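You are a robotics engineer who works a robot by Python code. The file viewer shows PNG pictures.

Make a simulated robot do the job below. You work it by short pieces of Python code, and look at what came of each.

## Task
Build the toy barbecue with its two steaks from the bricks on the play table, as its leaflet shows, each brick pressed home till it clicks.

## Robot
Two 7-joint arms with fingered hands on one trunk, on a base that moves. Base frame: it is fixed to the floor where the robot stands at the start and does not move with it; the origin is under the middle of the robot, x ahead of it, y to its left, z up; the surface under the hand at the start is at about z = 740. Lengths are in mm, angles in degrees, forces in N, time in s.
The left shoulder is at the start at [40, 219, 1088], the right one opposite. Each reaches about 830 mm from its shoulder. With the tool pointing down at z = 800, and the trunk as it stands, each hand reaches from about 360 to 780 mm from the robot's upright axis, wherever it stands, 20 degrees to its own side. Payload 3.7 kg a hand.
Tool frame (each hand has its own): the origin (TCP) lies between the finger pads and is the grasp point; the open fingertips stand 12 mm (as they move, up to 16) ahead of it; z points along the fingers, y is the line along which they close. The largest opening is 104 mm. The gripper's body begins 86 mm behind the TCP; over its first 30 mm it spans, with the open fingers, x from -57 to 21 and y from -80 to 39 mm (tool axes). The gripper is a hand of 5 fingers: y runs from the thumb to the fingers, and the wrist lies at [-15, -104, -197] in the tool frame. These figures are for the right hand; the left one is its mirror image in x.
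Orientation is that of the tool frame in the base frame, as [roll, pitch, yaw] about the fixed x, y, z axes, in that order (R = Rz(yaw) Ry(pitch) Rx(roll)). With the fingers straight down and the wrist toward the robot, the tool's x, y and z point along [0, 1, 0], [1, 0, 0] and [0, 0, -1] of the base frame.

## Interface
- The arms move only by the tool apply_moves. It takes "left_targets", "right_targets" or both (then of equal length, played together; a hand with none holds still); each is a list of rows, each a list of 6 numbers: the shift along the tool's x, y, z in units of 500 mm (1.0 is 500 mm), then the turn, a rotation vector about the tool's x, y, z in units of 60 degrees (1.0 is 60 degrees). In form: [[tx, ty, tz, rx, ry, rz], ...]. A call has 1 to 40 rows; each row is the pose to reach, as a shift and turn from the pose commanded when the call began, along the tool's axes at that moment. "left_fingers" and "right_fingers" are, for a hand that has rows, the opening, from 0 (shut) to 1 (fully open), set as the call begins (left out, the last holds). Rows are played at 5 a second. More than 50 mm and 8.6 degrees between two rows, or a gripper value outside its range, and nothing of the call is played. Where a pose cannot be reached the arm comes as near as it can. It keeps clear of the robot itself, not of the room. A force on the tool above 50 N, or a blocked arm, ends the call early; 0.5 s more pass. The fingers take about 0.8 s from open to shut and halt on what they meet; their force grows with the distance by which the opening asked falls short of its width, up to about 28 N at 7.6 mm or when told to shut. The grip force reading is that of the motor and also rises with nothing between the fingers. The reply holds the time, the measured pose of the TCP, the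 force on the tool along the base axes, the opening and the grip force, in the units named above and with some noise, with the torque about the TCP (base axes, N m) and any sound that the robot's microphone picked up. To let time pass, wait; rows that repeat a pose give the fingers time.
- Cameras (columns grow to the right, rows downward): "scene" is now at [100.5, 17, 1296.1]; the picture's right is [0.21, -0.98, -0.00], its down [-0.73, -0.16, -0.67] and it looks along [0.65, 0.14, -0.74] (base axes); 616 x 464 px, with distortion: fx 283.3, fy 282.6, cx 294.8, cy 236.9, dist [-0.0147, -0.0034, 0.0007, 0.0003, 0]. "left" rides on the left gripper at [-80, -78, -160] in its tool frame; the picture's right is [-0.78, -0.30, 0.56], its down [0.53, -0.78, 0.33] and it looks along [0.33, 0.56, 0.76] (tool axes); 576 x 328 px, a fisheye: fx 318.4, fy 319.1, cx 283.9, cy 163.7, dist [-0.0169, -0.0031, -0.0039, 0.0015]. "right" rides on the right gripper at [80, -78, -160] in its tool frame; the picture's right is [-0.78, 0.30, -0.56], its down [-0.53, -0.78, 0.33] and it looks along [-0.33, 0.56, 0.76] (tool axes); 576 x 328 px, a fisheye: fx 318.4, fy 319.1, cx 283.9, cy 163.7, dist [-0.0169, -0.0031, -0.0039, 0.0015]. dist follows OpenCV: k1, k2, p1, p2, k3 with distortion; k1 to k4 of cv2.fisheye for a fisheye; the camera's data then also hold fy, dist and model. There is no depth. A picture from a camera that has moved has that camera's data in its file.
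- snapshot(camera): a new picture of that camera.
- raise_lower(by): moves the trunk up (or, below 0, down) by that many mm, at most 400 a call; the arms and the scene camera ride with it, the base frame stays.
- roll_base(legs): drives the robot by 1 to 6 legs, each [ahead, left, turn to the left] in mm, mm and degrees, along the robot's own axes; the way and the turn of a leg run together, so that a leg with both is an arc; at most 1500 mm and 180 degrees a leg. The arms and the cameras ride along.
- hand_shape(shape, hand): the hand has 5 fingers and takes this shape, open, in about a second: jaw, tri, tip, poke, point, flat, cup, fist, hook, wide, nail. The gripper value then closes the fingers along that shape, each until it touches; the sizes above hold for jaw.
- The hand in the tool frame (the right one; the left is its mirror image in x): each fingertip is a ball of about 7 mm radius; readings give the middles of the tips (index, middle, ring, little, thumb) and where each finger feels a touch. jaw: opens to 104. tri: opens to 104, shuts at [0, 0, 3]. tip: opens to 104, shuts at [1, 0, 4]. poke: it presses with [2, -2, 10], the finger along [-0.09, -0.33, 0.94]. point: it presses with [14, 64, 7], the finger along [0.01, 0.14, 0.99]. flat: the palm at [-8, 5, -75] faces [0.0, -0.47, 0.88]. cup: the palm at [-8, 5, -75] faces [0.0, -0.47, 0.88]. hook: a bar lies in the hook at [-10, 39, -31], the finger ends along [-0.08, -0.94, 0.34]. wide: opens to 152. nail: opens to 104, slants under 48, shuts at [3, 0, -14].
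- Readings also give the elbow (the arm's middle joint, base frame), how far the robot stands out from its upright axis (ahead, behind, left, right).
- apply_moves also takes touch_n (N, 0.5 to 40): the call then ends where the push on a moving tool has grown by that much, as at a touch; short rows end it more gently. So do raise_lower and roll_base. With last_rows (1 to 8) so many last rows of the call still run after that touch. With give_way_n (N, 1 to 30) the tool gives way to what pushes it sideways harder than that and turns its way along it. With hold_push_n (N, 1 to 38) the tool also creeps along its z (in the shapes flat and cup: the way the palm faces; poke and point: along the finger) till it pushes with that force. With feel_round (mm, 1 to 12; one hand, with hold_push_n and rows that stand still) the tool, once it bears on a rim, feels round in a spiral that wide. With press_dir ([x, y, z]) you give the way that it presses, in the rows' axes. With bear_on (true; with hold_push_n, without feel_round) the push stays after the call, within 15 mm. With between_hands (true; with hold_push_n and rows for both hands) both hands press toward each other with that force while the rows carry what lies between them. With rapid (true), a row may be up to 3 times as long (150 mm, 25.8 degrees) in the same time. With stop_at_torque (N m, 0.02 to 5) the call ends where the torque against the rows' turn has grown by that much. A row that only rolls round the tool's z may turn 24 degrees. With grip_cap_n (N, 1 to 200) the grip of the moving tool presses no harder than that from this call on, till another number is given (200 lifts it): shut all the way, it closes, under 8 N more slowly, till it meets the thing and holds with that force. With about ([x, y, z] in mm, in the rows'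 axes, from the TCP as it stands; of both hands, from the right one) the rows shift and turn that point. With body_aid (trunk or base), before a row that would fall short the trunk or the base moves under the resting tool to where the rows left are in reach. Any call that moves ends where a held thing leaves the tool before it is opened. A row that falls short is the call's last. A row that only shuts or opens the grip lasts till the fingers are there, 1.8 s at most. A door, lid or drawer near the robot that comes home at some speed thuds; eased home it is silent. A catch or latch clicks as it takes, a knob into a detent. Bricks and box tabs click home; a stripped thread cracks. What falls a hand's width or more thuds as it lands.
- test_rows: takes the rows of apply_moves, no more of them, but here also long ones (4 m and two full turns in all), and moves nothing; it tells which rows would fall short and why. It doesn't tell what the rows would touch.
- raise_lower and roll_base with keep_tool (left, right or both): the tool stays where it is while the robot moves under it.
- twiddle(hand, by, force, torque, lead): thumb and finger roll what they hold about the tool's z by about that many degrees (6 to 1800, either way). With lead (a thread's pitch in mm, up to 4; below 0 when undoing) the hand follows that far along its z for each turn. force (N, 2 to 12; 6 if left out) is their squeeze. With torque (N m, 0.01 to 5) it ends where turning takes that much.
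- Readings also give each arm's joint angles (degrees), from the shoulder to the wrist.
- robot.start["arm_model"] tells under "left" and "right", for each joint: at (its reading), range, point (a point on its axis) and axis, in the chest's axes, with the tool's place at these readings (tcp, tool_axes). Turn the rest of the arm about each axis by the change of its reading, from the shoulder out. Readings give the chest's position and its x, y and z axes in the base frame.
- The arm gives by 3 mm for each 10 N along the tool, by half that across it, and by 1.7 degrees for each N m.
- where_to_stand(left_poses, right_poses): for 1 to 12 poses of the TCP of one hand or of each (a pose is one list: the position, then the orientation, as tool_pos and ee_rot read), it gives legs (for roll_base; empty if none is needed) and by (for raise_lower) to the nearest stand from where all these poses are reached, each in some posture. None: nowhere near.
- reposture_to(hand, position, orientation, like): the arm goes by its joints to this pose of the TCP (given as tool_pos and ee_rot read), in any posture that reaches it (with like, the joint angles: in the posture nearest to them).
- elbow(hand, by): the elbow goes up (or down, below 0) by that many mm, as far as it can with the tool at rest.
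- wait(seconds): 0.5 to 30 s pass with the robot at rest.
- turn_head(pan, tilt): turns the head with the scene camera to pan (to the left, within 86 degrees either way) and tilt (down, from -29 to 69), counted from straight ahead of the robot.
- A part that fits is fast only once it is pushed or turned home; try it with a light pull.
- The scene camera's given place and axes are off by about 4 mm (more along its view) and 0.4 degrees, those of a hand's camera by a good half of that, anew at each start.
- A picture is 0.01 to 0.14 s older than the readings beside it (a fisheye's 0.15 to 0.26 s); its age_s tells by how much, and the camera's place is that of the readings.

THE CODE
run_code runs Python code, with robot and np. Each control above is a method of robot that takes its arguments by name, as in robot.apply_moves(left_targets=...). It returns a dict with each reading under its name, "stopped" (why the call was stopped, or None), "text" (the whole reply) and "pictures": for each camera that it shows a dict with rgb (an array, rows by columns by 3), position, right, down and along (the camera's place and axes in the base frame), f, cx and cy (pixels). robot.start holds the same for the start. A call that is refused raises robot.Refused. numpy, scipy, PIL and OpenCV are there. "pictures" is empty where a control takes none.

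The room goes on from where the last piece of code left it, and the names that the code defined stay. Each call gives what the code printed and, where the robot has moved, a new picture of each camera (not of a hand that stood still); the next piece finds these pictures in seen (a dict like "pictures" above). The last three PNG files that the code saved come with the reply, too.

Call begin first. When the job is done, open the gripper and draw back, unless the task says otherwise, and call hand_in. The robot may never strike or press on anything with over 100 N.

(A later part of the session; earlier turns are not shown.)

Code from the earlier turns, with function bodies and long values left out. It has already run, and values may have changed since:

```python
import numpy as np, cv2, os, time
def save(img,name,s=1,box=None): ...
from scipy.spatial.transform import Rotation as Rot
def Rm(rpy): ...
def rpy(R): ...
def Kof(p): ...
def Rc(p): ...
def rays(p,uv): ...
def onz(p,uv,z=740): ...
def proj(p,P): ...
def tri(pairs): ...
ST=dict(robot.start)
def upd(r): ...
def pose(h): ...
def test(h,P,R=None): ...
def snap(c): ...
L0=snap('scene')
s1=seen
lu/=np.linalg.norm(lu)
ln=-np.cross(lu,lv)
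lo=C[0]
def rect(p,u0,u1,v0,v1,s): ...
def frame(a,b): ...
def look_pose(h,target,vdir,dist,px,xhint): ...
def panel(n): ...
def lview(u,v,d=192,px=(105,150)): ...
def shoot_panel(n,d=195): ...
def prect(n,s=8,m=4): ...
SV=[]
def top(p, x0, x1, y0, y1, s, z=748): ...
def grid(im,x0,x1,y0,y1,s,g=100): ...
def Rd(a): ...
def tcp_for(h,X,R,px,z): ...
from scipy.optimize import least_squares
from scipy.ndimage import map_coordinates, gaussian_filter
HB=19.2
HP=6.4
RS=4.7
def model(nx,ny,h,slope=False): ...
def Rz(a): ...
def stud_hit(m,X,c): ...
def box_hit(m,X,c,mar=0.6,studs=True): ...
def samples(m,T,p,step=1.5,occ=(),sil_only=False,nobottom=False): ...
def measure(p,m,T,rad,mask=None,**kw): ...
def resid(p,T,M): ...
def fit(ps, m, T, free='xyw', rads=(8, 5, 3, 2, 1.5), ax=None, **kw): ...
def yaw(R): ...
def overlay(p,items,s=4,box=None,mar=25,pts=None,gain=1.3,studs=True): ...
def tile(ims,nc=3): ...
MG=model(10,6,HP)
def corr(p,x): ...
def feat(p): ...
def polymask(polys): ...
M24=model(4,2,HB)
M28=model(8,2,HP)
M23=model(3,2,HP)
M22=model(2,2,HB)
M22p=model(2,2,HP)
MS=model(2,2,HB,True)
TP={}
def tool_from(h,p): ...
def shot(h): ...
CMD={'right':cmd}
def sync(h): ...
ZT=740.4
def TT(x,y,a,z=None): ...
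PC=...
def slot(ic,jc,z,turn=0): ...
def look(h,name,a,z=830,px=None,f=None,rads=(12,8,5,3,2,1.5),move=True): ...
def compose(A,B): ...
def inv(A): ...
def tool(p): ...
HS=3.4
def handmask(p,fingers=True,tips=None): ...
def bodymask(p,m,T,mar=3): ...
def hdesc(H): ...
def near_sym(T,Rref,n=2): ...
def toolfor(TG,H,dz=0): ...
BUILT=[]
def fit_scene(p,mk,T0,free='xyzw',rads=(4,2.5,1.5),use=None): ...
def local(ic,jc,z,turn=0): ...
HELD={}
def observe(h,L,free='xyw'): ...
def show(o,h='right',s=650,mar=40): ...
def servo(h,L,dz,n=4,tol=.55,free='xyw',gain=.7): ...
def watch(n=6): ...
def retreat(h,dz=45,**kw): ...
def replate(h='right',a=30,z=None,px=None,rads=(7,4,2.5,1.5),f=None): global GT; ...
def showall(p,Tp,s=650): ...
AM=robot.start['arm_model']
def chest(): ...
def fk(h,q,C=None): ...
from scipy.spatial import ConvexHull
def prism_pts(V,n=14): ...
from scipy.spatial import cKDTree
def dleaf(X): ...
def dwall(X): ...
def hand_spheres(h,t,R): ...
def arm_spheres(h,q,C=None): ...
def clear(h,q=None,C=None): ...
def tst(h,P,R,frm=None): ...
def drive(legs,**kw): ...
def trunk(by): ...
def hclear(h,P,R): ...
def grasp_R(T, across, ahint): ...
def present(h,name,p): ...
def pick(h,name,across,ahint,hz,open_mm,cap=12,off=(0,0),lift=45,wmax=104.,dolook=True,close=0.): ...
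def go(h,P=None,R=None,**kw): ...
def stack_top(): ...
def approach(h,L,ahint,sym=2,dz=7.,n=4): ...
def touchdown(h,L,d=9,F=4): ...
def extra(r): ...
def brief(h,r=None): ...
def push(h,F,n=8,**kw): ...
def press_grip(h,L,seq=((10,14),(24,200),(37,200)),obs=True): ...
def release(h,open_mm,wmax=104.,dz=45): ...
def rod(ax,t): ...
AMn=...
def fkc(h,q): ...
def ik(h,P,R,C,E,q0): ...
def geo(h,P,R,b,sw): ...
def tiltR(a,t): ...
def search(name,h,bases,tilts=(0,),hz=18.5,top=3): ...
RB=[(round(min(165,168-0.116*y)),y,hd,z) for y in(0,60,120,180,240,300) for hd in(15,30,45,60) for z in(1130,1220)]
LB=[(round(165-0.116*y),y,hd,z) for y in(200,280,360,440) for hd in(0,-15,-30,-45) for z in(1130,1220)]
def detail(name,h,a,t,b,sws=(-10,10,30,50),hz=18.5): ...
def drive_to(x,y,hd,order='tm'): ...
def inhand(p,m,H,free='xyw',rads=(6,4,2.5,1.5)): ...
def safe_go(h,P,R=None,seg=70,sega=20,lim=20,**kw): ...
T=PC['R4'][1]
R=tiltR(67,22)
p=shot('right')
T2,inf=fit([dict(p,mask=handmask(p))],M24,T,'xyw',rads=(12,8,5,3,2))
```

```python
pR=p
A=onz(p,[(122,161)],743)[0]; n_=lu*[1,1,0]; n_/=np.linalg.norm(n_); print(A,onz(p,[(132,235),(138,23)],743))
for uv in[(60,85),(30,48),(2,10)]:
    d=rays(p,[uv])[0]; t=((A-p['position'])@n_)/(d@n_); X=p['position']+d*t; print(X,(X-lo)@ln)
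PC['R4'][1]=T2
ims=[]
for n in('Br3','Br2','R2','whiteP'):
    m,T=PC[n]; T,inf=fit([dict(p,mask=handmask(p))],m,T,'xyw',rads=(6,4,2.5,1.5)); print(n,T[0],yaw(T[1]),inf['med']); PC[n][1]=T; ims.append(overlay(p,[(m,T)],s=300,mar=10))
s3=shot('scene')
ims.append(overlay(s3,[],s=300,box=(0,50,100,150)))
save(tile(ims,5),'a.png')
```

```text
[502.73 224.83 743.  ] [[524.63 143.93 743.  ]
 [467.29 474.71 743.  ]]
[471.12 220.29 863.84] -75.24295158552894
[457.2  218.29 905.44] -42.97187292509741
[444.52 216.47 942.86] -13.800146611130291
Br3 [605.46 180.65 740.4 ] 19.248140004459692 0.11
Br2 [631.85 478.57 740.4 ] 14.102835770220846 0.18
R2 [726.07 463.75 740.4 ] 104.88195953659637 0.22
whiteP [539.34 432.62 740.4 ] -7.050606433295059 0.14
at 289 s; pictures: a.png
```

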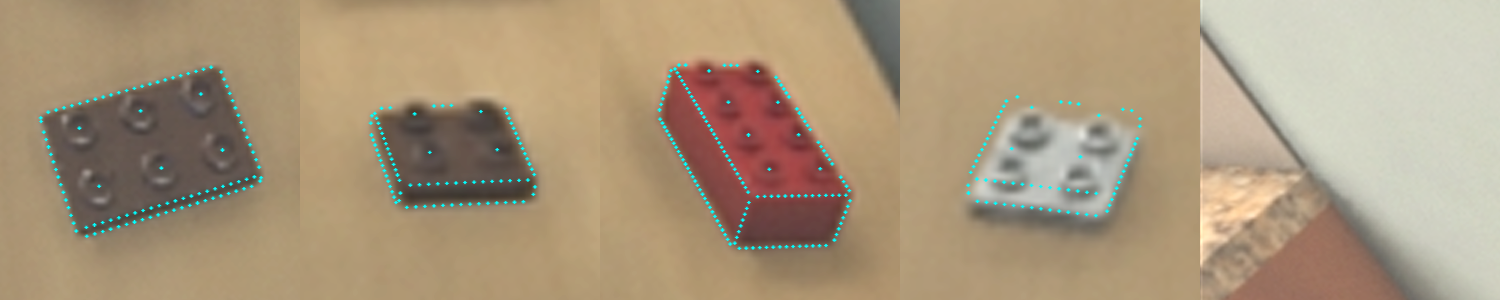

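```python
for pr in([(s3,(34,106.5)),(s1['scene'],(150,184))],[(s1['left'],(72,38)),(L0,(139,3)),(SV[1],(83,157))]):
    X,e=tri(pr); print(X,e,dwall(X))
panel_=np.array([(275,537,741),(334,123,741),(417,555,1012),(476,142,1010)],float)
shapes=[np.vstack([panel_,panel_-ln*5]),np.array([(x,y,z) for x,y in((275,537),(334,123),(465,562),(525,144)) for z in(740,746)],float),
        np.array([(503,228,743),(466,485,743),(325,205,743),(288,462,743),(442,218,962),(405,475,962)],float)]
LP=np.vstack([prism_pts(V)[0] for V in shapes]); LEs=[ConvexHull(V).equations for V in shapes]; LT=cKDTree(LP)
def dleaf(X):
    X=np.atleast_2d(X); d=LT.query(X)[0]; ins=np.any([((X@E[:,:3].T+E[:,3])<0).all(1) for E in LEs],0); return np.where(ins,-d,d)
def grasp_R(T,across,ahint,tilt=0):
    a0=yaw(T[1])+(90 if across=='y' else 0); a=a0+180*np.round((ahint-a0)/180); return tiltR(a,tilt),a
def pick(h,name,across,ahint,hz,open_mm,cap=12,off=(0,0),lift=45,wmax=104.,dolook=True,close=0.,tilt=0,hover=30):
    ims=[]; m,T=PC[name]; R,a=grasp_R(T,across,ahint,tilt); f=open_mm/wmax
    if dolook: ims.append(look(h,name,a,z=820,f=f)); m,T=PC[name]; R,a=grasp_R(T,across,ahint,tilt)
    sh=Rd(a)@np.array([off[0],off[1],0])-R[:,2]*[3.5,3.5,0]
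    P=T[0]+[0,0,hz]+sh; print('grasp',P,round(a,1),'clear',hclear(h,P,R))
    safe_go(h,P+[0,0,hover],R,f=f); p=shot(h); T2,ok=present(h,name,p)
    if not ok: return False,ims+[overlay(p,[(m,T)],s=400,mar=35)]
    e=(T2[0]+sh-p['tp'])[:2]; P2=CMD[h][0]+np.r_[e,0]; ez=(p['tp'][2]+pose(h)[0][2])/2-CMD[h][0][2]
    P2[2]=P[2]-ez*.7; R,a=grasp_R(T2,across,ahint,tilt)
    r=go(h,P2,R,step=6,touch_n=4,hold=2,q=True); p=shot(h); T2,ok=present(h,name,p)
    ims.append(overlay(p,[(m,T2)],s=400,mar=30))
    if not ok or r['stopped']: return False,ims
    r=go(h,f=close,grip_cap_n=cap,hold=3); pa=shot(h)
    zs=[pa['tp'][2],p['tp'][2],pose(h)[0][2],P[2]]; H=compose(inv((np.r_[pa['tp'][:2],np.mean(zs)],pa['tR'])),T2)
    r=go(h,CMD[h][0]+[0,0,lift],step=8,hold=2); p=shot(h); H,inf=inhand(p,m,H); HELD[h]=(m,H); print(np.round(zs,1),*hdesc(H),inf['n'],inf['med'])
    ims.append(overlay(p,[(m,compose(tool(p),H))],s=400,mar=30))
    return True,ims
ok,ims=pick('right','R4','x',67,16.5,82,dolook=False,tilt=12,lift=35); print(ok,clear('right')); save(tile(ims),'a.png')
```

```text
[749.67 924.41 911.81] [array([1.4, 2.1]), array([-0.7, -1.4])] [-11.82]
[ 752.15  928.03 1218.12] [array([-1.4, -0.4]), array([-0.6,  1.4]), array([ 0.7, -1.9])] [-14.7]
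grasp [595.17 267.59 756.9 ] 67.8 clear (39, 139)
safe_go [65, 38, 36] wall 139 [62.4, 36.4, -78.7, 99.9, 60.9, -50.0, 29.9] [595.7, -145.1, 996.5]
  seen R4 [ 1.24 -0.98  0.  ] -0.7 122 161 0.19
  seen R4 [ 0.84 -0.83  0.  ] -0.7 114 161 0.14
right t 296.3 pos [596.0, 265.9, 757.6] rot [-179.8, -12.0, 157.3] F [0.6, 0.6, -0.4] w 58.5 g 11.9 
    right_touch: [[7.9, 32.3, 4.4], [-9.3, 31.8, 4.1], -, -, [-0.2, -32.8, 4.0]]
right t 297.9 pos [595.9, 263.9, 793.2] rot [-179.8, -12.0, 157.3] F [-1.1, 0.4, -0.8] w 58.5 g 11.6 
    right_touch: [[7.8, 32.1, 3.9], [-9.3, 32.4, 4.5], -, -, [0.3, -32.1, 3.2]]
[756.8 755.1 757.6 756.9] H [-1.23 -1.07 16.29] [-11.92  -0.26 -91.04] 118 0.18
True (32, 18, 139)
at 298 s; pictures: scene, right, a.png
```

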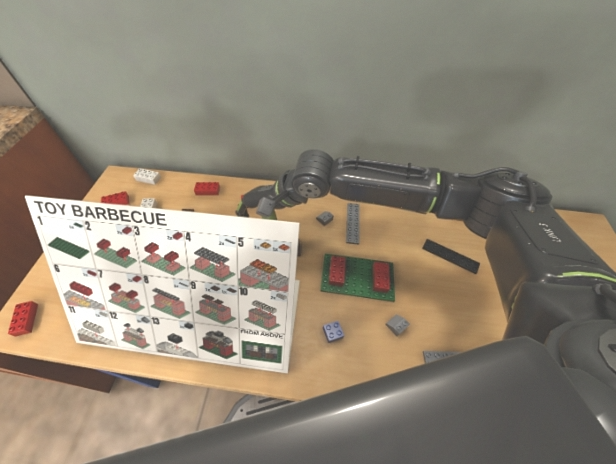

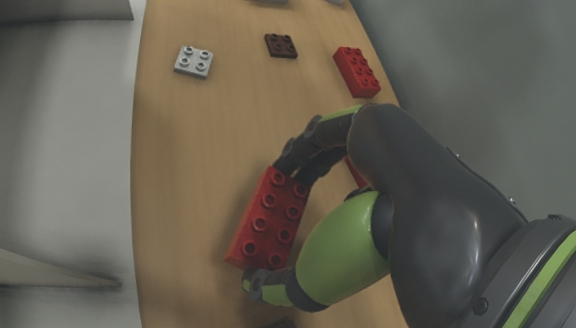

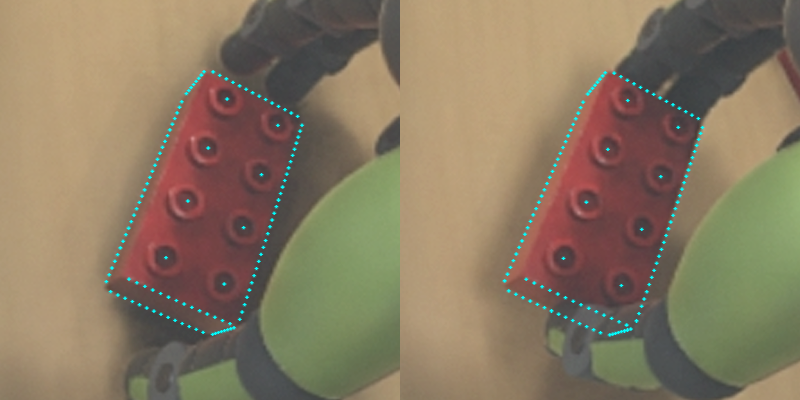

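```python
safe_go('right',[650,60,850]); safe_go('right',[640,-60,860])
drive_to(90,60,5); upd(robot.turn_head(pan=-8,tilt=55))
def push(h,F,n=8,**kw):
    d=CMD[h][1].T@np.array([0,0,-1.])
    if d[2]<.998: kw['press_dir']=[float(v) for v in d]
    r=upd(robot.apply_moves(**{h+'_targets':[[0]*6]*n},hold_push_n=F,**kw)); sync(h)
    print(' push',F,'z',r[h+'_tool_pos'],round(TP[h][0][2],1),'F',r[h+'_ft_force'],'T',r[h+'_wrist_torque'],r['stopped'] or '',extra(r)); return r
GT=(np.array([568.3,20.5,ZT]),Rz(-83.9))
L,o=approach('right',local(7.5,2.5,HP+HB,90),6)
save(show(o,mar=70),'a.png'); print(ST['right_joint angles'])
```

```text
safe_go [30, 45, 88, 137] wall 110 [62.4, 73.6, -72.6, 113.4, 91.3, -47.4, 0.3] [539.5, -324.0, 1070.3]
safe_go [188, 243] wall 134 [57.2, 94.5, -71.8, 115.4, 113.3, -45.0, -26.1] [459.5, -389.3, 1122.5]
drive clearance leaflet [222 244] wall [399 135]
base [93.3, 60.9, 5.5] t 307.6 None right_touch: [[8.2, 31.8, 4.7], [-8.8, 32.3, 4.3], -, -, [-0.1, -31.9, 3.6]]
target [574.74 -29.24 782.19] [-179.96  -11.92   97.16] (106, 199)
  err(i,j,z) [-0.48  1.4  17.04] rot [0.12 0.12 0.54] | H [-0.87 -1.39 16.37] 0.29 | plate [567.54  22.07 738.  ] -83.77 421 0.17
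  err(i,j,z) [-0.87  1.07  7.98] rot [-0.02  0.17 -2.71] | H [ 0.31 -1.3  16.62] 0.36 | plate [568.48  20.95 736.46] -83.79 423 0.17
  err(i,j,z) [-0.65 -0.28  7.84] rot [-0.21 -0.02 -1.93] | H [ 0.3  -1.   16.62] 0.28 | plate [567.71  20.44 737.87] -83.79 415 0.16
  err(i,j,z) [ 0.45 -0.81  8.02] rot [ 0.1  -0.12 -0.18] | H [ 0.15 -1.   16.59] 0.33 | plate [568.14  21.9  736.3 ] -83.31 466 0.15
  err(i,j,z) [ 0.32 -1.07  7.71] rot [ 0.11 -0.1  -0.01] | H [ 0.22 -1.17 16.6 ] 0.33 | plate [568.42  21.83 736.67] -83.46 465 0.15
[53.0, 49.7, -72.4, 115.1, 36.5, -61.1, 67.6]
at 317 s; pictures: scene, right, left, a.png
```

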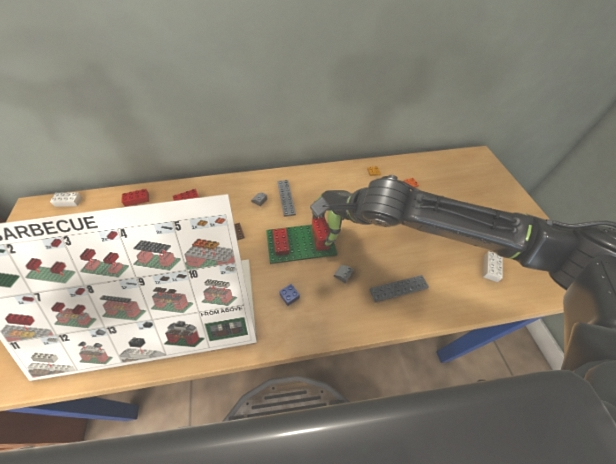

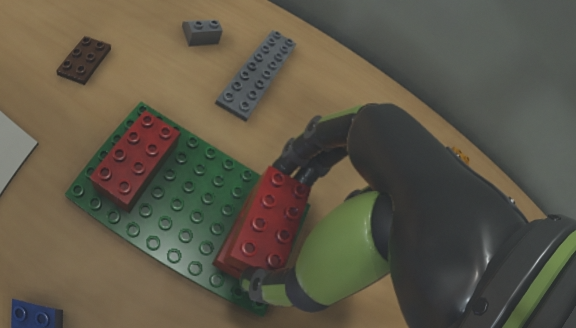

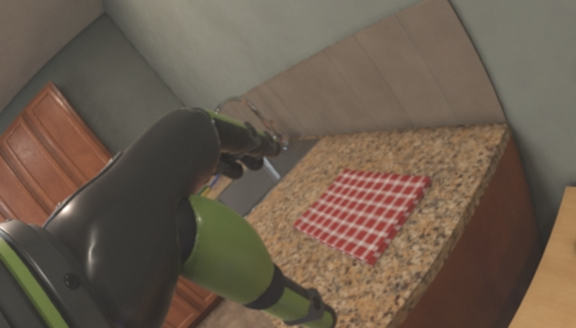

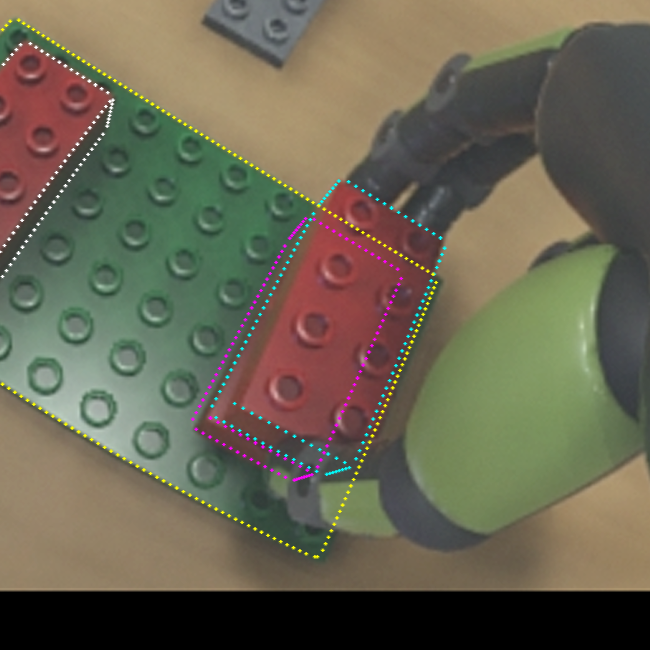

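```python
o1=o; back=CMD['right']
go('right',back[0]+[0,0,25],step=10,q=True); go('right',back[0]+[20,-130,45],hold=3,q=True)
p=shot('right'); H,inf=inhand(p,M24,HELD['right'][1]); print(*hdesc(H),inf['med'])
H6,inf=inhand(p,M24,H,'xyzuvw',(3,2,1.5)); print(*hdesc(H6),inf['med'],rpy(compose(tool(p),H6)[1]))
box=(200,150,330,300)
save(tile([overlay(o1['p'],[],s=4.5,box=box),overlay(o1['p'],[(M24,o1['Tb'])],s=4.5,box=box),overlay(p,[(M24,compose(tool(p),H))],s=4.5,box=box)]),'a.png')
```

```text
H [-1.52 -1.12 16.23] [-11.91  -0.17 -90.67] 0.19
H [-2.24 -0.07 17.94] [-13.07   0.12 -90.79] 0.05 [-1.15  0.26 10.91]
at 319 s; pictures: scene, right, a.png
```

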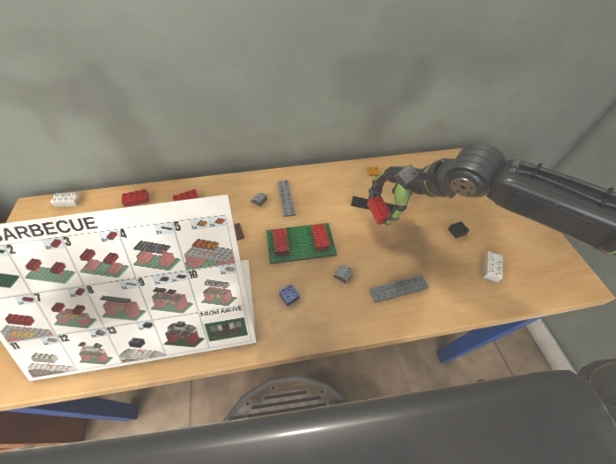

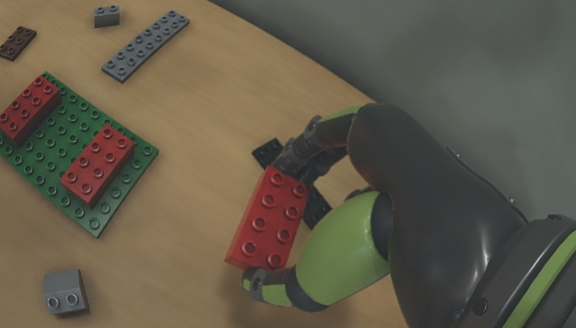

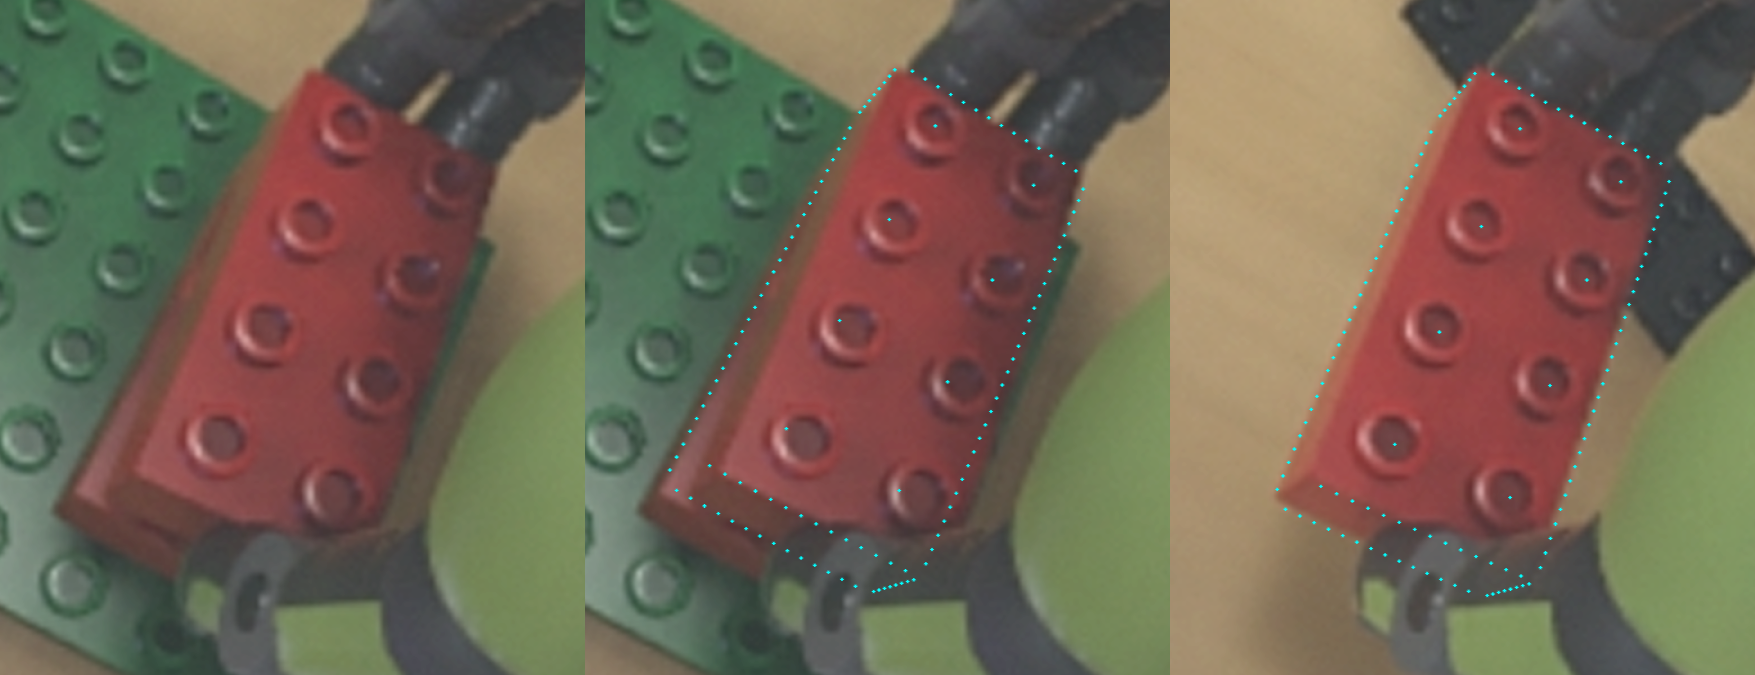

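```python
for m in(MG,M24,M28,M23,M22,M22p,MS):
    if 'inset' not in m:
        def ins(X,m=m):
            X=X.copy()
            if abs(X[0])>1: X[0]-=np.sign(X[0])*.2
            X[1]-=np.sign(X[1])*.2
            X[2]=.35 if X[2]==0 else X[2]-.33
            return X
        m['E']=[(ins(A),ins(B),n1,n2) for A,B,n1,n2 in m['E']]; m['inset']=True
def stud_hit(m,X,c):
    hit=np.zeros(len(X),bool); d=c-X
    for zz in np.linspace(m['h'],m['h']+HS,4):
        t=(zz-X[:,2])/d[:,2]; Q=X[:,:2]+d[:,:2]*t[:,None]
        hit|=(t>=-1e-6)&(np.linalg.norm(Q[:,None]-m['st'][None],axis=2).min(1)<RS+0.6)
    return hit
def hp(p):
    if 'hp' not in p:
        im=np.log(p['rgb'].astype(np.float32).mean(2)+10); p['hp']=gaussian_filter(im,.6)-gaussian_filter(im,3)
    return p['hp']
REF={}
def setref(h,p):
    m,H=HELD[h]; g=np.array([(x,y) for x in np.arange(-5.5,5.6,.5) for y in np.arange(-5.5,5.6,.5) if x*x+y*y<30])
    X=np.vstack([np.c_[s+g,np.full(len(g),m['h']+HS*.6)] for s in m['st']]); T=compose(tool(p),H); uv=proj(p,X@T[1].T+T[0])
    mk=cv2.dilate(handmask(p,False).astype(np.uint8),np.ones((5,5),np.uint8))>0; ij=uv.round().astype(int)
    ok=(ij[:,1]<326)&(ij[:,1]>1); ok[ok]&=~mk[ij[ok,1],ij[ok,0]]
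    v=map_coordinates(hp(p),[uv[ok,1],uv[ok,0]],order=1); REF[h]=(X[ok],(v-v.mean())/v.std(),H)
def track(h,p):
    from scipy.optimize import minimize
    X,v,H0=REF[h]; T0=compose(tool(p),H0); I=hp(p)
    def T_(x): return (T0[0]+[x[0],x[1],0],Rz(x[2])@T0[1])
    def c(x):
        T=T_(x); uv=proj(p,X@T[1].T+T[0]); w=map_coordinates(I,[uv[:,1],uv[:,0]],order=1,mode='nearest'); return -np.mean(v*(w-w.mean()))/w.std()
    st=min(([x,y,a] for x in(-1.5,0,1.5) for y in(-1.5,0,1.5) for a in(-4,-2,0,2,4)),key=c)
    s=minimize(c,st,method='Nelder-Mead',options=dict(initial_simplex=np.array(st)+np.vstack([np.zeros(3),np.eye(3)*.7]),xatol=.02,fatol=1e-4))
    return compose(inv(tool(p)),T_(s.x)),-s.fun
def fit_scene(p,mk,T0,free='xyzw',rads=(4,2.5,1.5),use=None):
    items=[(MG,(np.zeros(3),np.eye(3)))]+[(m,L) for n,m,L in BUILT]
    idx=['xyzuvw'.index(c) for c in free]; q=dict(p,mask=mk); feat(q); T=T0
    def app(T,x):
        v=np.zeros(6);v[idx]=x
        return T[0]+v[:3],Rot.from_rotvec(v[3:],degrees=True).as_matrix()@T[1]
    for rad in rads:
        W=[(m,compose(T,L)) for m,L in items]; Ms=[]
        for k,(m,L) in enumerate(items):
            M=measure(q,m,W[k][1],rad,occ=W[:k]+W[k+1:],sil_only=(k==0))
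            if M is not None and len(M['X']): Ms.append(dict(M,X=M['X']@L[1].T+L[0]))
        M={k:np.concatenate([a[k] for a in Ms]) for k in Ms[0]}; n=len(M['w'])
        f=lambda x:np.concatenate([resid(p,app(T,x),M),x*.02,np.full(n,(app(T,x)[0][2]-ZT)*.1)])
        s=least_squares(f,np.zeros(len(idx)),loss='cauchy',f_scale=max(.3,rad/5)); T=app(T,s.x)
    return T,dict(n=n,med=round(float(np.median(np.abs(s.fun[:n]))),2))
def observe(h,L,free='xyw'):
    m,H=HELD[h]; p=shot(h); H,cc=track(h,p); He,inf=inhand(p,m,H,rads=(1.2,)); HELD[h]=(m,H)
    Tb=compose(tool(p),H); mk=handmask(p)|bodymask(p,m,Tb); Te=compose(tool(p),He)
    Tp,inf2=fit_scene(p,mk,GT)
    TG=compose(Tp,L); d=Tb[0]-TG[0]; rv=Rot.from_matrix(Tb[1]@TG[1].T).as_rotvec(degrees=True)
    print('  err',Tp[1].T@d,'yaw %.1f'%rv[2],'| ncc %.2f edge'%cc,(Tp[1].T@(Te[0]-Tb[0]))[:2],'%.1f'%(yaw(Te[1]@Tb[1].T)),'| plate',Tp[0],round(yaw(Tp[1]),2),inf2['n'],inf2['med'])
    return dict(p=p,Tb=Tb,Tp=Tp,d=d,rv=rv,TG=TG)
H,inf=inhand(p,M24,HELD['right'][1]); print(*hdesc(H),inf['med'])
H6,inf=inhand(p,M24,H,'xyzuvw',(3,2,1.5)); print(*hdesc(H6),inf['med'],rpy(compose(tool(p),H6)[1]))
HELD['right']=(M24,H); setref('right',p); Ht,cc=track('right',o1['p']); print(*hdesc(Ht),cc)
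q=o1['p']; print(fit_scene(q,handmask(q)|bodymask(q,M24,o1['Tb']),GT))
L,o=approach('right',L,6)
save(show(o,mar=40),'a.png')
```

```text
H [-1.3  -0.78 16.28] [-11.91  -0.17 -90.66] 0.05
H [-1.27 -0.91 16.09] [-12.38   0.37 -90.89] 0.05 [-0.46  0.52 10.86]
H [-1.39 -0.86 16.26] [-11.91  -0.26 -91.05] 0.8955991864204407
((array([567.06,  20.64, 739.93]), array([[ 0.11,  0.99,  0.  ],
       [-0.99,  0.11,  0.  ],
       [ 0.  ,  0.  ,  1.  ]])), {'n': 482, 'med': 0.2})
target [574.43 -29.21 782.2 ] [-179.97  -11.91   96.77] (106, 200)
  err [-0.09  1.9  16.35] yaw -0.2 | ncc 0.91 edge [-0.13 -0.03] -0.2 | plate [568.18  19.57 740.47] -83.65 451 0.15
  err [0.62 1.17 5.95] yaw 0.2 | ncc 0.92 edge [-0.07 -0.02] -0.1 | plate [566.99  20.29 739.99] -83.58 454 0.19
  err [-0.24  0.3   7.59] yaw 0.2 | ncc 0.92 edge [ 0.07 -0.02] -0.1 | plate [567.99  21.   740.71] -83.59 450 0.18
at 324 s; pictures: scene, right, a.png
```

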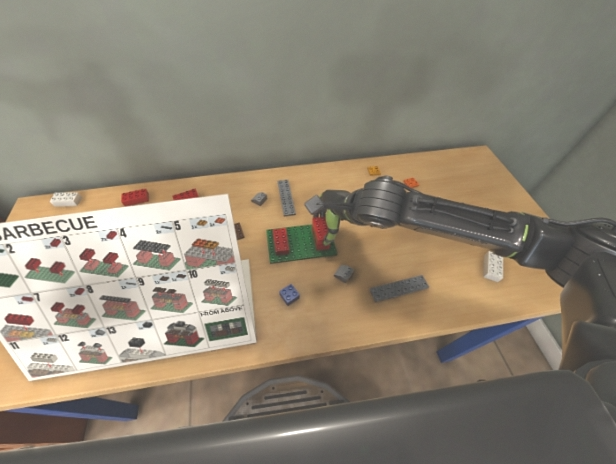

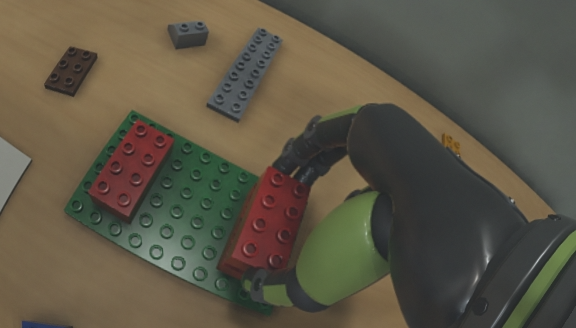

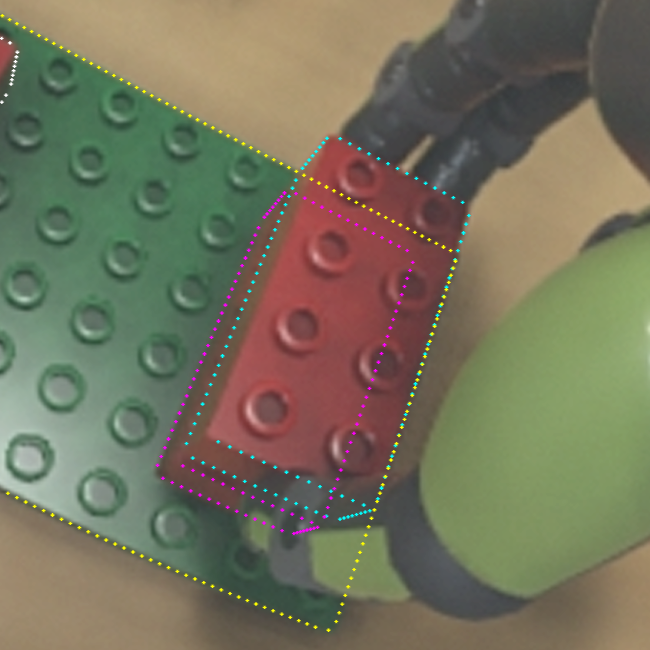

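```python
def seat(h,L,tol=1.1,tries=3,ytol=1.5,dz=6.5):
    for k in range(tries):
        o=touchdown(h,L)
        if np.hypot(*o['d'][:2])<tol and abs(o['rv'][2])<ytol: return True,o
        if k==tries-1: break
        go(h,CMD[h][0]+[0,0,4],step=3,q=True); o=servo(h,L,dz,n=3)
    return False,o
def finish(h,name,L,open_mm,wmax=104.,a=45,**kw):
    m=HELD[h][0]; release(h,open_mm,wmax); BUILT.append((name,m,L)); p,Tp=replate(a=a,**kw); return showall(p,Tp)
ok,o=seat('right',L); ims=[show(o)]
if ok:
    ck=press_grip('right',L); print('click',ck)
    if ck: ims.append(finish('right','R4',L,78,a=30))
save(tile(ims),'a.png')
```

```text
right t 326.2 pos [573.0, -28.8, 786.8] rot [-180.0, -11.9, 96.8] F [-0.3, 0.4, 0.8] w 58.3 g 11.7 TOUCH
    right_touch: [[8.2, 32.3, 4.8], [-8.9, 32.3, 3.8], -, -, [0.3, -32.1, 3.2]]
  err [-0.1  -0.2   3.99] yaw -0.1 | ncc 0.93 edge [-0.28  0.05] -0.1 | plate [568.03  20.19 740.21] -83.71 435 0.17
 push 10 z [574.2, -28.4, 785.6] 785.2 F [-0.4, -1.8, 12.2] T [-0.02, 0.05, 0.03]  right_touch: [[7.6, 32.2, 4.9], [-8.9, 30.9, 3.8], -, -, [-0.8, -31.9, 3.3]]
  err [0.19 0.31 2.78] yaw -0.0 | ncc 0.92 edge [-0.2   0.09] -0.2 | plate [569.12  22.42 740.64] -83.77 451 0.15
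 push 24 z [575.3, -28.2, 784.2] 782.5 F [-4.9, -2.7, 23.3] T [0.0, 0.1, 0.04]  right_touch: [[7.9, 30.8, 3.4], [-8.7, 30.9, 3.2], -, -, [-0.4, -33.5, 3.9]]
  err [0.48 1.37 0.53] yaw -0.1 | ncc 0.90 edge [-0.14  0.31] -0.0 | plate [568.57  20.02 740.18] -83.82 452 0.17
 push 37 z [575.5, -27.7, 763.9] 764.1 F [-4.2, -1.5, 17.7] T [0.01, 0.02, 0.02]  right_touch: [[8.7, 30.6, 2.7], [-8.5, 30.1, 3.1], -, -, [1.2, -33.0, 1.8]] | heard: click
click True
 push 2 z [574.3, -27.4, 765.6] 765.6 F [0.9, -0.9, 2.0] T [0.0, -0.17, 0.08]  right_touch: [[8.5, 30.4, 3.4], [-8.4, 32.0, 3.0], -, -, [1.2, -32.0, 1.9]]
plate [567.37  20.4  740.69] -83.96 {'n': 703, 'med': 0.16} shift [-0.93 -0.1 ]
at 339 s; pictures: scene, right, a.png
```

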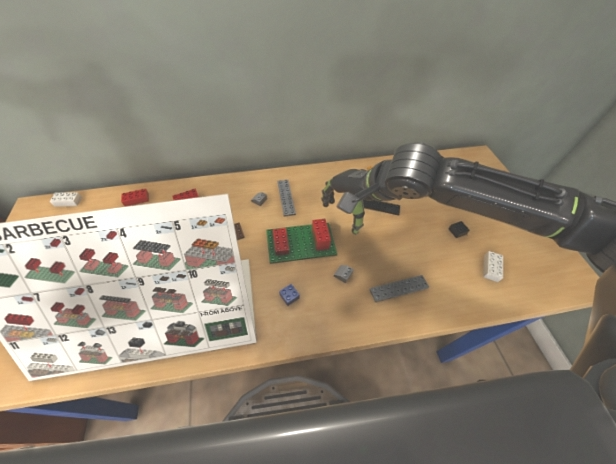

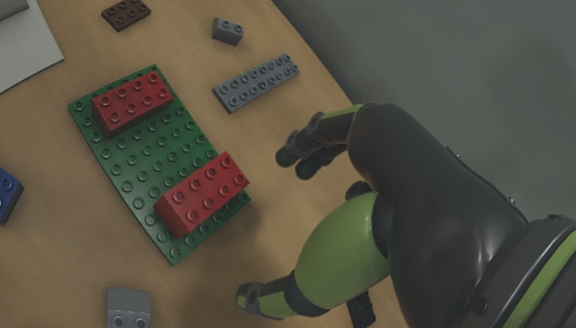

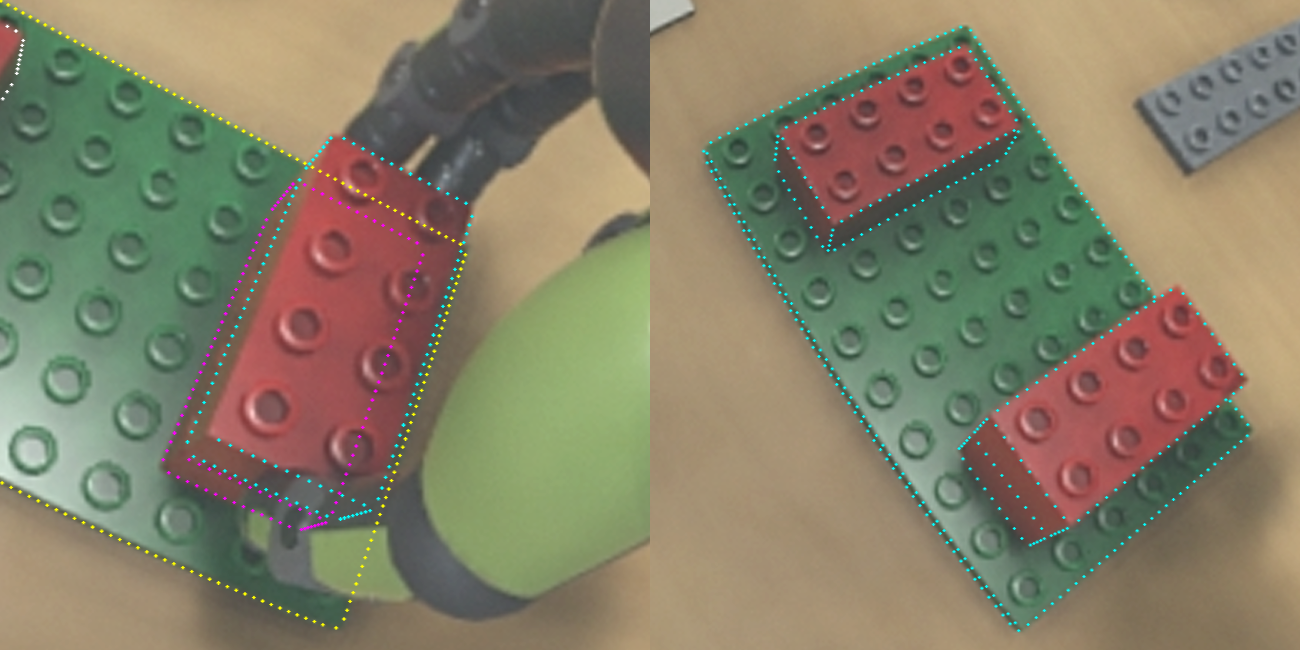

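```python
def dwall(X): X=np.atleast_2d(X); return (857-X[:,0]-0.116*X[:,1])*.993
_pick=pick
def pick(h,name,*a,**k):
    ok,ims=_pick(h,name,*a,**k)
    if ok: setref(h,shot(h))
    return ok,ims
safe_go('right',[560,-230,900],Rd(20),f=.5)
drive_to(154,120,42,order='mt'); upd(robot.turn_head(pan=-20,tilt=55))
print(CMD['right'][0],rpy(CMD['right'][1]),clear('right'))
safe_go('right',[675,240,840],Rd(35))
im=look('right','R3',25,move=False,rads=(8,5,3,2)); save(im,'a.png')
```

```text
safe_go [196, 248, 298] wall 249 [66.0, 82.9, -67.4, 120.3, 71.1, -56.5, 26.8] [238.3, -463.5, 1099.8]
drive clearance leaflet [223  89] wall [419  66]
base [152.2, 117.6, 43.0] t 345.1 None 
[700.46 172.75 899.87] [-179.91    0.02  147.59] (90, 18, 64)
safe_go [73, 68] wall 78 [60.3, 63.8, -71.0, 121.5, 41.0, -74.2, 68.6] [623.0, -122.4, 1041.4]
R3 [716.66 321.01 740.4 ] 113.5 moved [ 0.66 -0.99  0.  ] 173 0.08
at 348 s; pictures: scene, right, left, a.png
```

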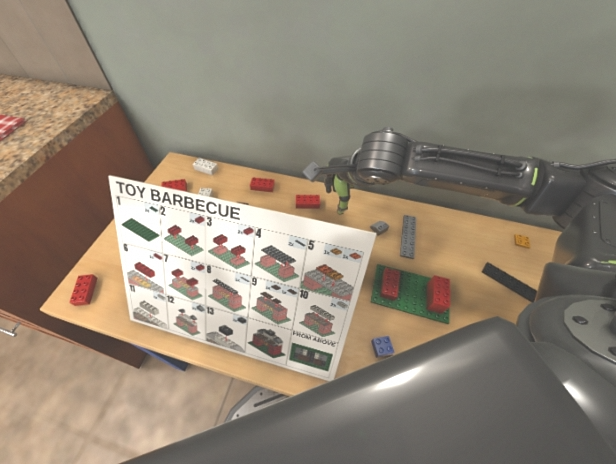

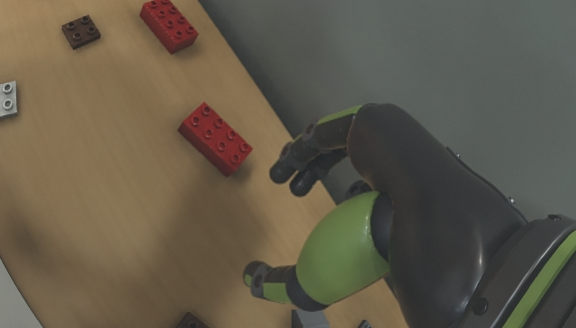

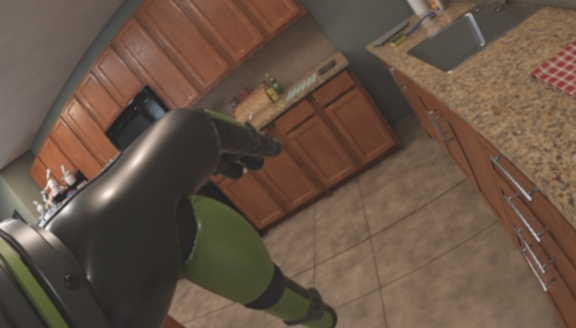

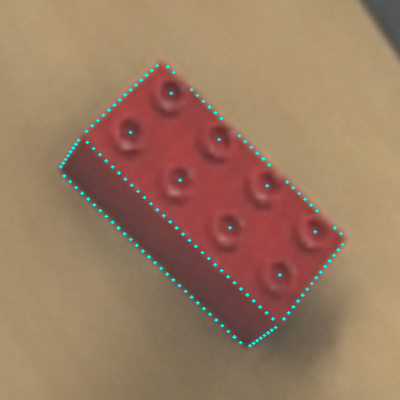

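```python
ok,ims=pick('right','R3','y',25,17.5,50,dolook=False); print(ok,clear('right')); save(tile(ims),'a.png')
if ok:
    safe_go('right',[690,200,850],Rd(45)); safe_go('right',[610,60,850],Rd(90))
```

```text
grasp [716.66 321.01 757.9 ] 23.5 clear (119, 27)
safe_go [80, 90] wall 29 [61.0, 44.8, -73.9, 98.6, 33.8, -77.0, 75.7] [630.0, -28.1, 1001.5]
  seen R3 [2.26 0.77 0.  ] 0.2 168 210 0.2
  seen R3 [-1.27  1.53  0.  ] 0.1 161 207 0.12
right t 354.4 pos [717.6, 319.2, 760.1] rot [-179.9, 0.0, 113.8] F [0.4, -0.5, -0.3] w 26.1 g 12.3 
    right_touch: [[9.1, 13.9, 4.0], [-9.4, 13.9, 4.6], -, -, [-0.7, -18.5, 2.9]]
right t 356.2 pos [718.1, 319.6, 802.3] rot [-179.9, 0.1, 113.8] F [-0.1, 0.3, -0.7] w 26.0 g 12.1 
    right_touch: [[9.1, 14.1, 4.0], [-8.6, 13.4, 4.5], -, -, [0.5, -18.3, 2.8]]
[759.2 758.8 760.1 757.9] H [ 2.01 -2.88 18.6 ] [-0.08  0.    1.74] 128 0.15
True (92, 14, 27)
safe_go [94, 73] wall 68 [59.4, 75.0, -69.3, 122.2, 50.3, -61.4, 52.3] [605.3, -175.0, 1068.1]
safe_go [44, 77, 137] wall 180 [55.6, 107.2, -77.2, 128.6, 108.9, -36.0, -39.2] [495.9, -282.5, 1158.7]
at 363 s; pictures: scene, right, a.png
```

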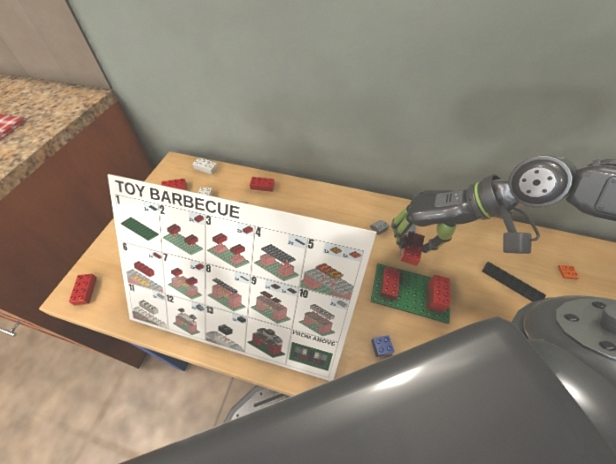

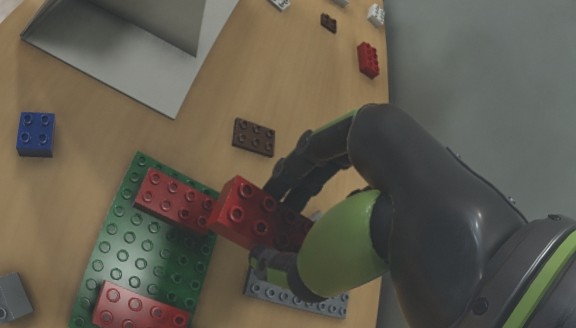

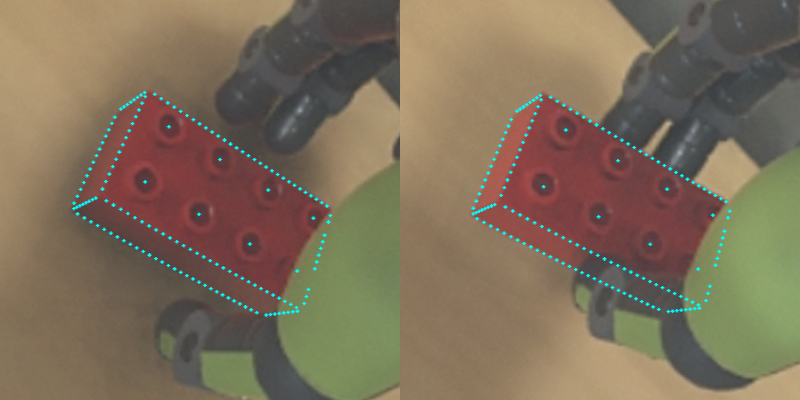

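```python
def press_grip(h,L,seq=((10,14),(24,200)),obs=True):
    for F,cap in seq:
        z0=ST[h+'_tool_pos'][2]
        r=push(h,F,n=9,grip_cap_n=cap,**{h+'_fingers':0.})
        if 'click' in r['text']: return True
        if obs: observe(h,L)
        if z0-r[h+'_tool_pos'][2]>7: break
    return False
L,o=approach('right',local(1.5,2.5,HP+HB,90),96); print(clear('right'))
ok,o=seat('right',L); ims=[show(o)]
if ok:
    ck=press_grip('right',L); print('click',ck)
    ims.append(finish('right','R3',L,44,a=60))
save(tile(ims),'a.png')
```

```text
target [564.1   71.19 784.59] [-179.92    0.   -175.7 ] (69, 220)
  err [ 1.44 -2.45 15.72] yaw -2.1 | ncc 0.76 edge [ 0.16 -0.41] -0.3 | plate [569.36  20.79 740.06] -82.97 191 0.15
  err [-0.93  0.82  8.52] yaw -0.1 | ncc 0.80 edge [ 0.07 -0.29] -0.2 | plate [569.29  21.75 740.47] -83.07 205 0.15
  err [0.53 0.27 6.44] yaw 0.3 | ncc 0.83 edge [-0.04 -0.25] -0.1 | plate [568.9   21.29 740.51] -83.13 174 0.16
  err [0.73 0.65 7.06] yaw -0.2 | ncc 0.82 edge [-0.07 -0.22] -0.1 | plate [569.42  21.05 740.43] -83.09 179 0.16
  err [-0.92  0.88  6.21] yaw 0.6 | ncc 0.82 edge [-0.02 -0.26] -0.2 | plate [568.84  21.   740.68] -83.97 190 0.1
(74, 24, 217)
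right t 370.5 pos [565.1, 72.6, 788.6] rot [-179.8, 0.1, -173.5] F [-0.4, -0.2, 0.9] w 25.0 g 11.9 TOUCH
    right_touch: [[8.3, 13.8, 4.4], [-8.6, 13.4, 3.5], -, -, [-0.5, -18.4, 2.8]]
  err [-0.42  0.49  3.31] yaw 0.2 | ncc 0.81 edge [-0.06 -0.34] -0.2 | plate [568.55  21.24 740.71] -83.65 172 0.1
 push 10 z [564.6, 73.2, 786.6] 786.1 F [-0.8, -1.8, 9.0] T [-0.08, 0.01, -0.08]  right_touch: [[8.0, 12.8, 3.6], [-8.0, 13.1, 2.6], -, -, [0.4, -17.9, 2.8]]
  err [-0.52  0.9   1.94] yaw -0.6 | ncc 0.77 edge [-0.06 -0.44] -0.3 | plate [568.73  22.01 739.99] -82.8 167 0.21
 push 24 z [564.2, 73.0, 782.7] 781.9 F [0.7, -4.2, 25.1] T [-0.14, 0.03, -0.08]  right_touch: [[8.7, 12.8, 3.5], [-9.1, 12.8, 1.8], -, -, [0.1, -18.9, 2.9]] | heard: click
click True
 push 2 z [564.2, 72.8, 784.5] 783.4 F [0.6, -0.6, 3.3] T [0.0, 0.03, -0.09]  right_touch: [[8.9, 12.5, 3.6], [-9.8, 11.7, 3.3], -, -, [0.5, -19.4, 3.0]]
plate [567.8   21.04 739.83] -83.33 {'n': 582, 'med': 0.2} shift [0.43 0.64]
at 381 s; pictures: scene, right, a.png
```

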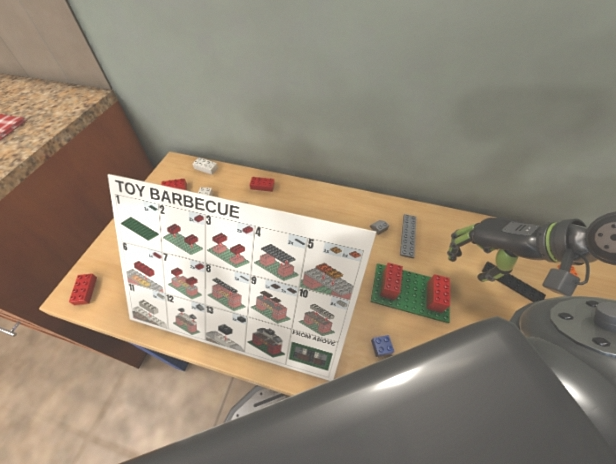

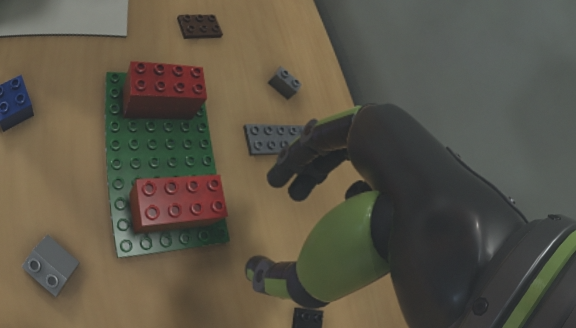

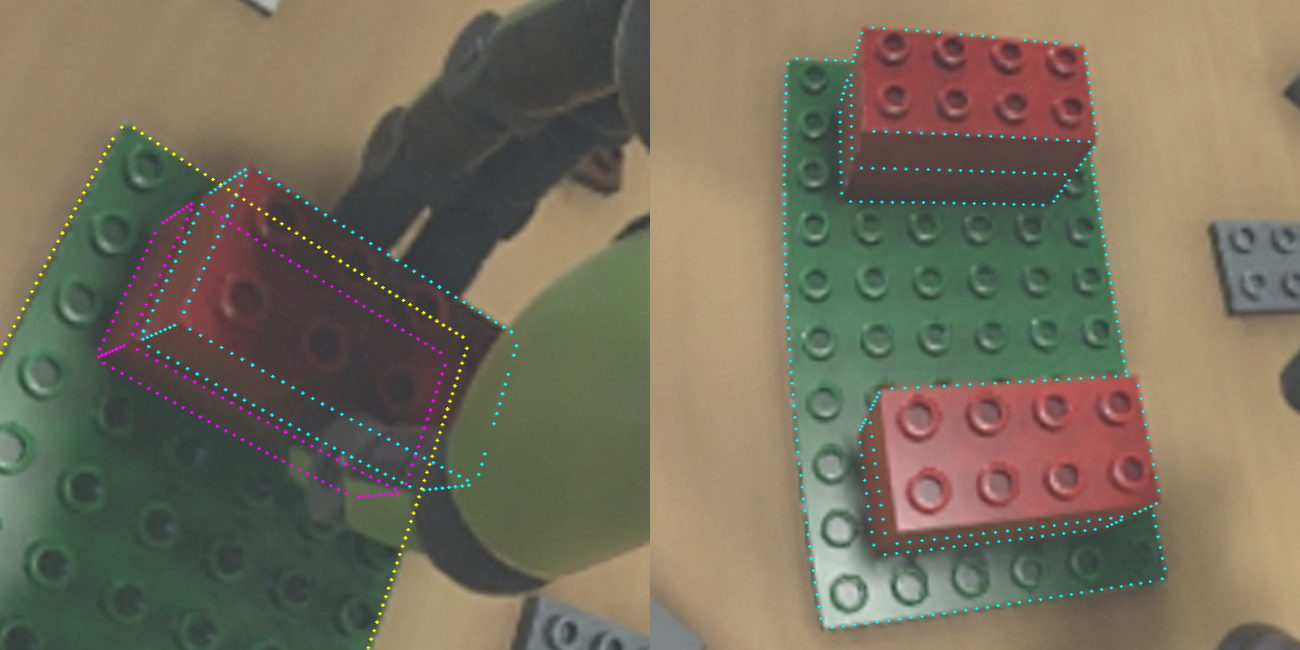

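```python
go('right',CMD['right'][0]+[0,0,50])
drive_to(70,30,2); upd(robot.turn_head(pan=-8,tilt=55))
print(CMD['right'][0],rpy(CMD['right'][1]))
safe_go('right',[520,-250,880],Rd(70))
upd(robot.hand_shape(shape='wide',hand='right')); sync('right')
ims=[look('right','grey2',95,z=830,px=(175,150),f=140/152)]
T=PC['grey2'][1]; R,a=grasp_R(T,'x',96); P=T[0]+R@np.array([2.5,0,0])
r=go('right',P+[0,0,25],R,hold=3); print(r['right_fingertips']); p=shot('right'); print(p['tp'],P)
T2,ok=present('right','grey2',p); ims.append(overlay(p,[(M28,T2)],s=650,mar=30))
save(tile(ims),'a.png')
```

```text
right t 382.3 pos [616.0, -52.1, 884.2] rot [179.8, -0.1, 150.1] F [-0.1, -0.3, 0.2] w 44.2 g 0.1 
drive clearance leaflet [209 170] wall [378 173]
base [72.7, 29.8, 1.2] t 386.1 None 
[ 306.78 -403.86  883.13] [179.79  -0.17 108.32]
safe_go [421, 410, 369, 334] wall 295 [57.6, 69.3, -55.9, 101.2, 105.3, -67.9, -44.8] [234.2, -479.0, 1051.7]
right t 394.3 pos [510.5, -225.5, 830.1] rot [-179.9, 0.0, -175.2] F [-0.3, -1.3, -0.1] w 140.9 g 0.0 
grey2 [ 439.65 -188.63  740.4 ] 102.8 moved [ 3.65 -5.63  0.  ] 217 0.11
right t 395.8 pos [435.7, -189.8, 765.5] rot [-179.5, 0.1, -167.8] F [-0.3, 0.3, 0.4] w 140.9 g 0.1 
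[[5.1, 76.4, -9.3], [-10.9, 76.9, -7.8], [-28.2, 78.0, -12.1], [-43.9, 72.7, -32.5], [0.1, -78.1, -10.1]]
[ 434.83 -190.73  766.19] [ 437.21 -189.18  740.4 ]
  seen grey2 [ 0.   -0.76  0.  ] -0.1 220 285 0.14
at 396 s; pictures: scene, right, left, a.png
```

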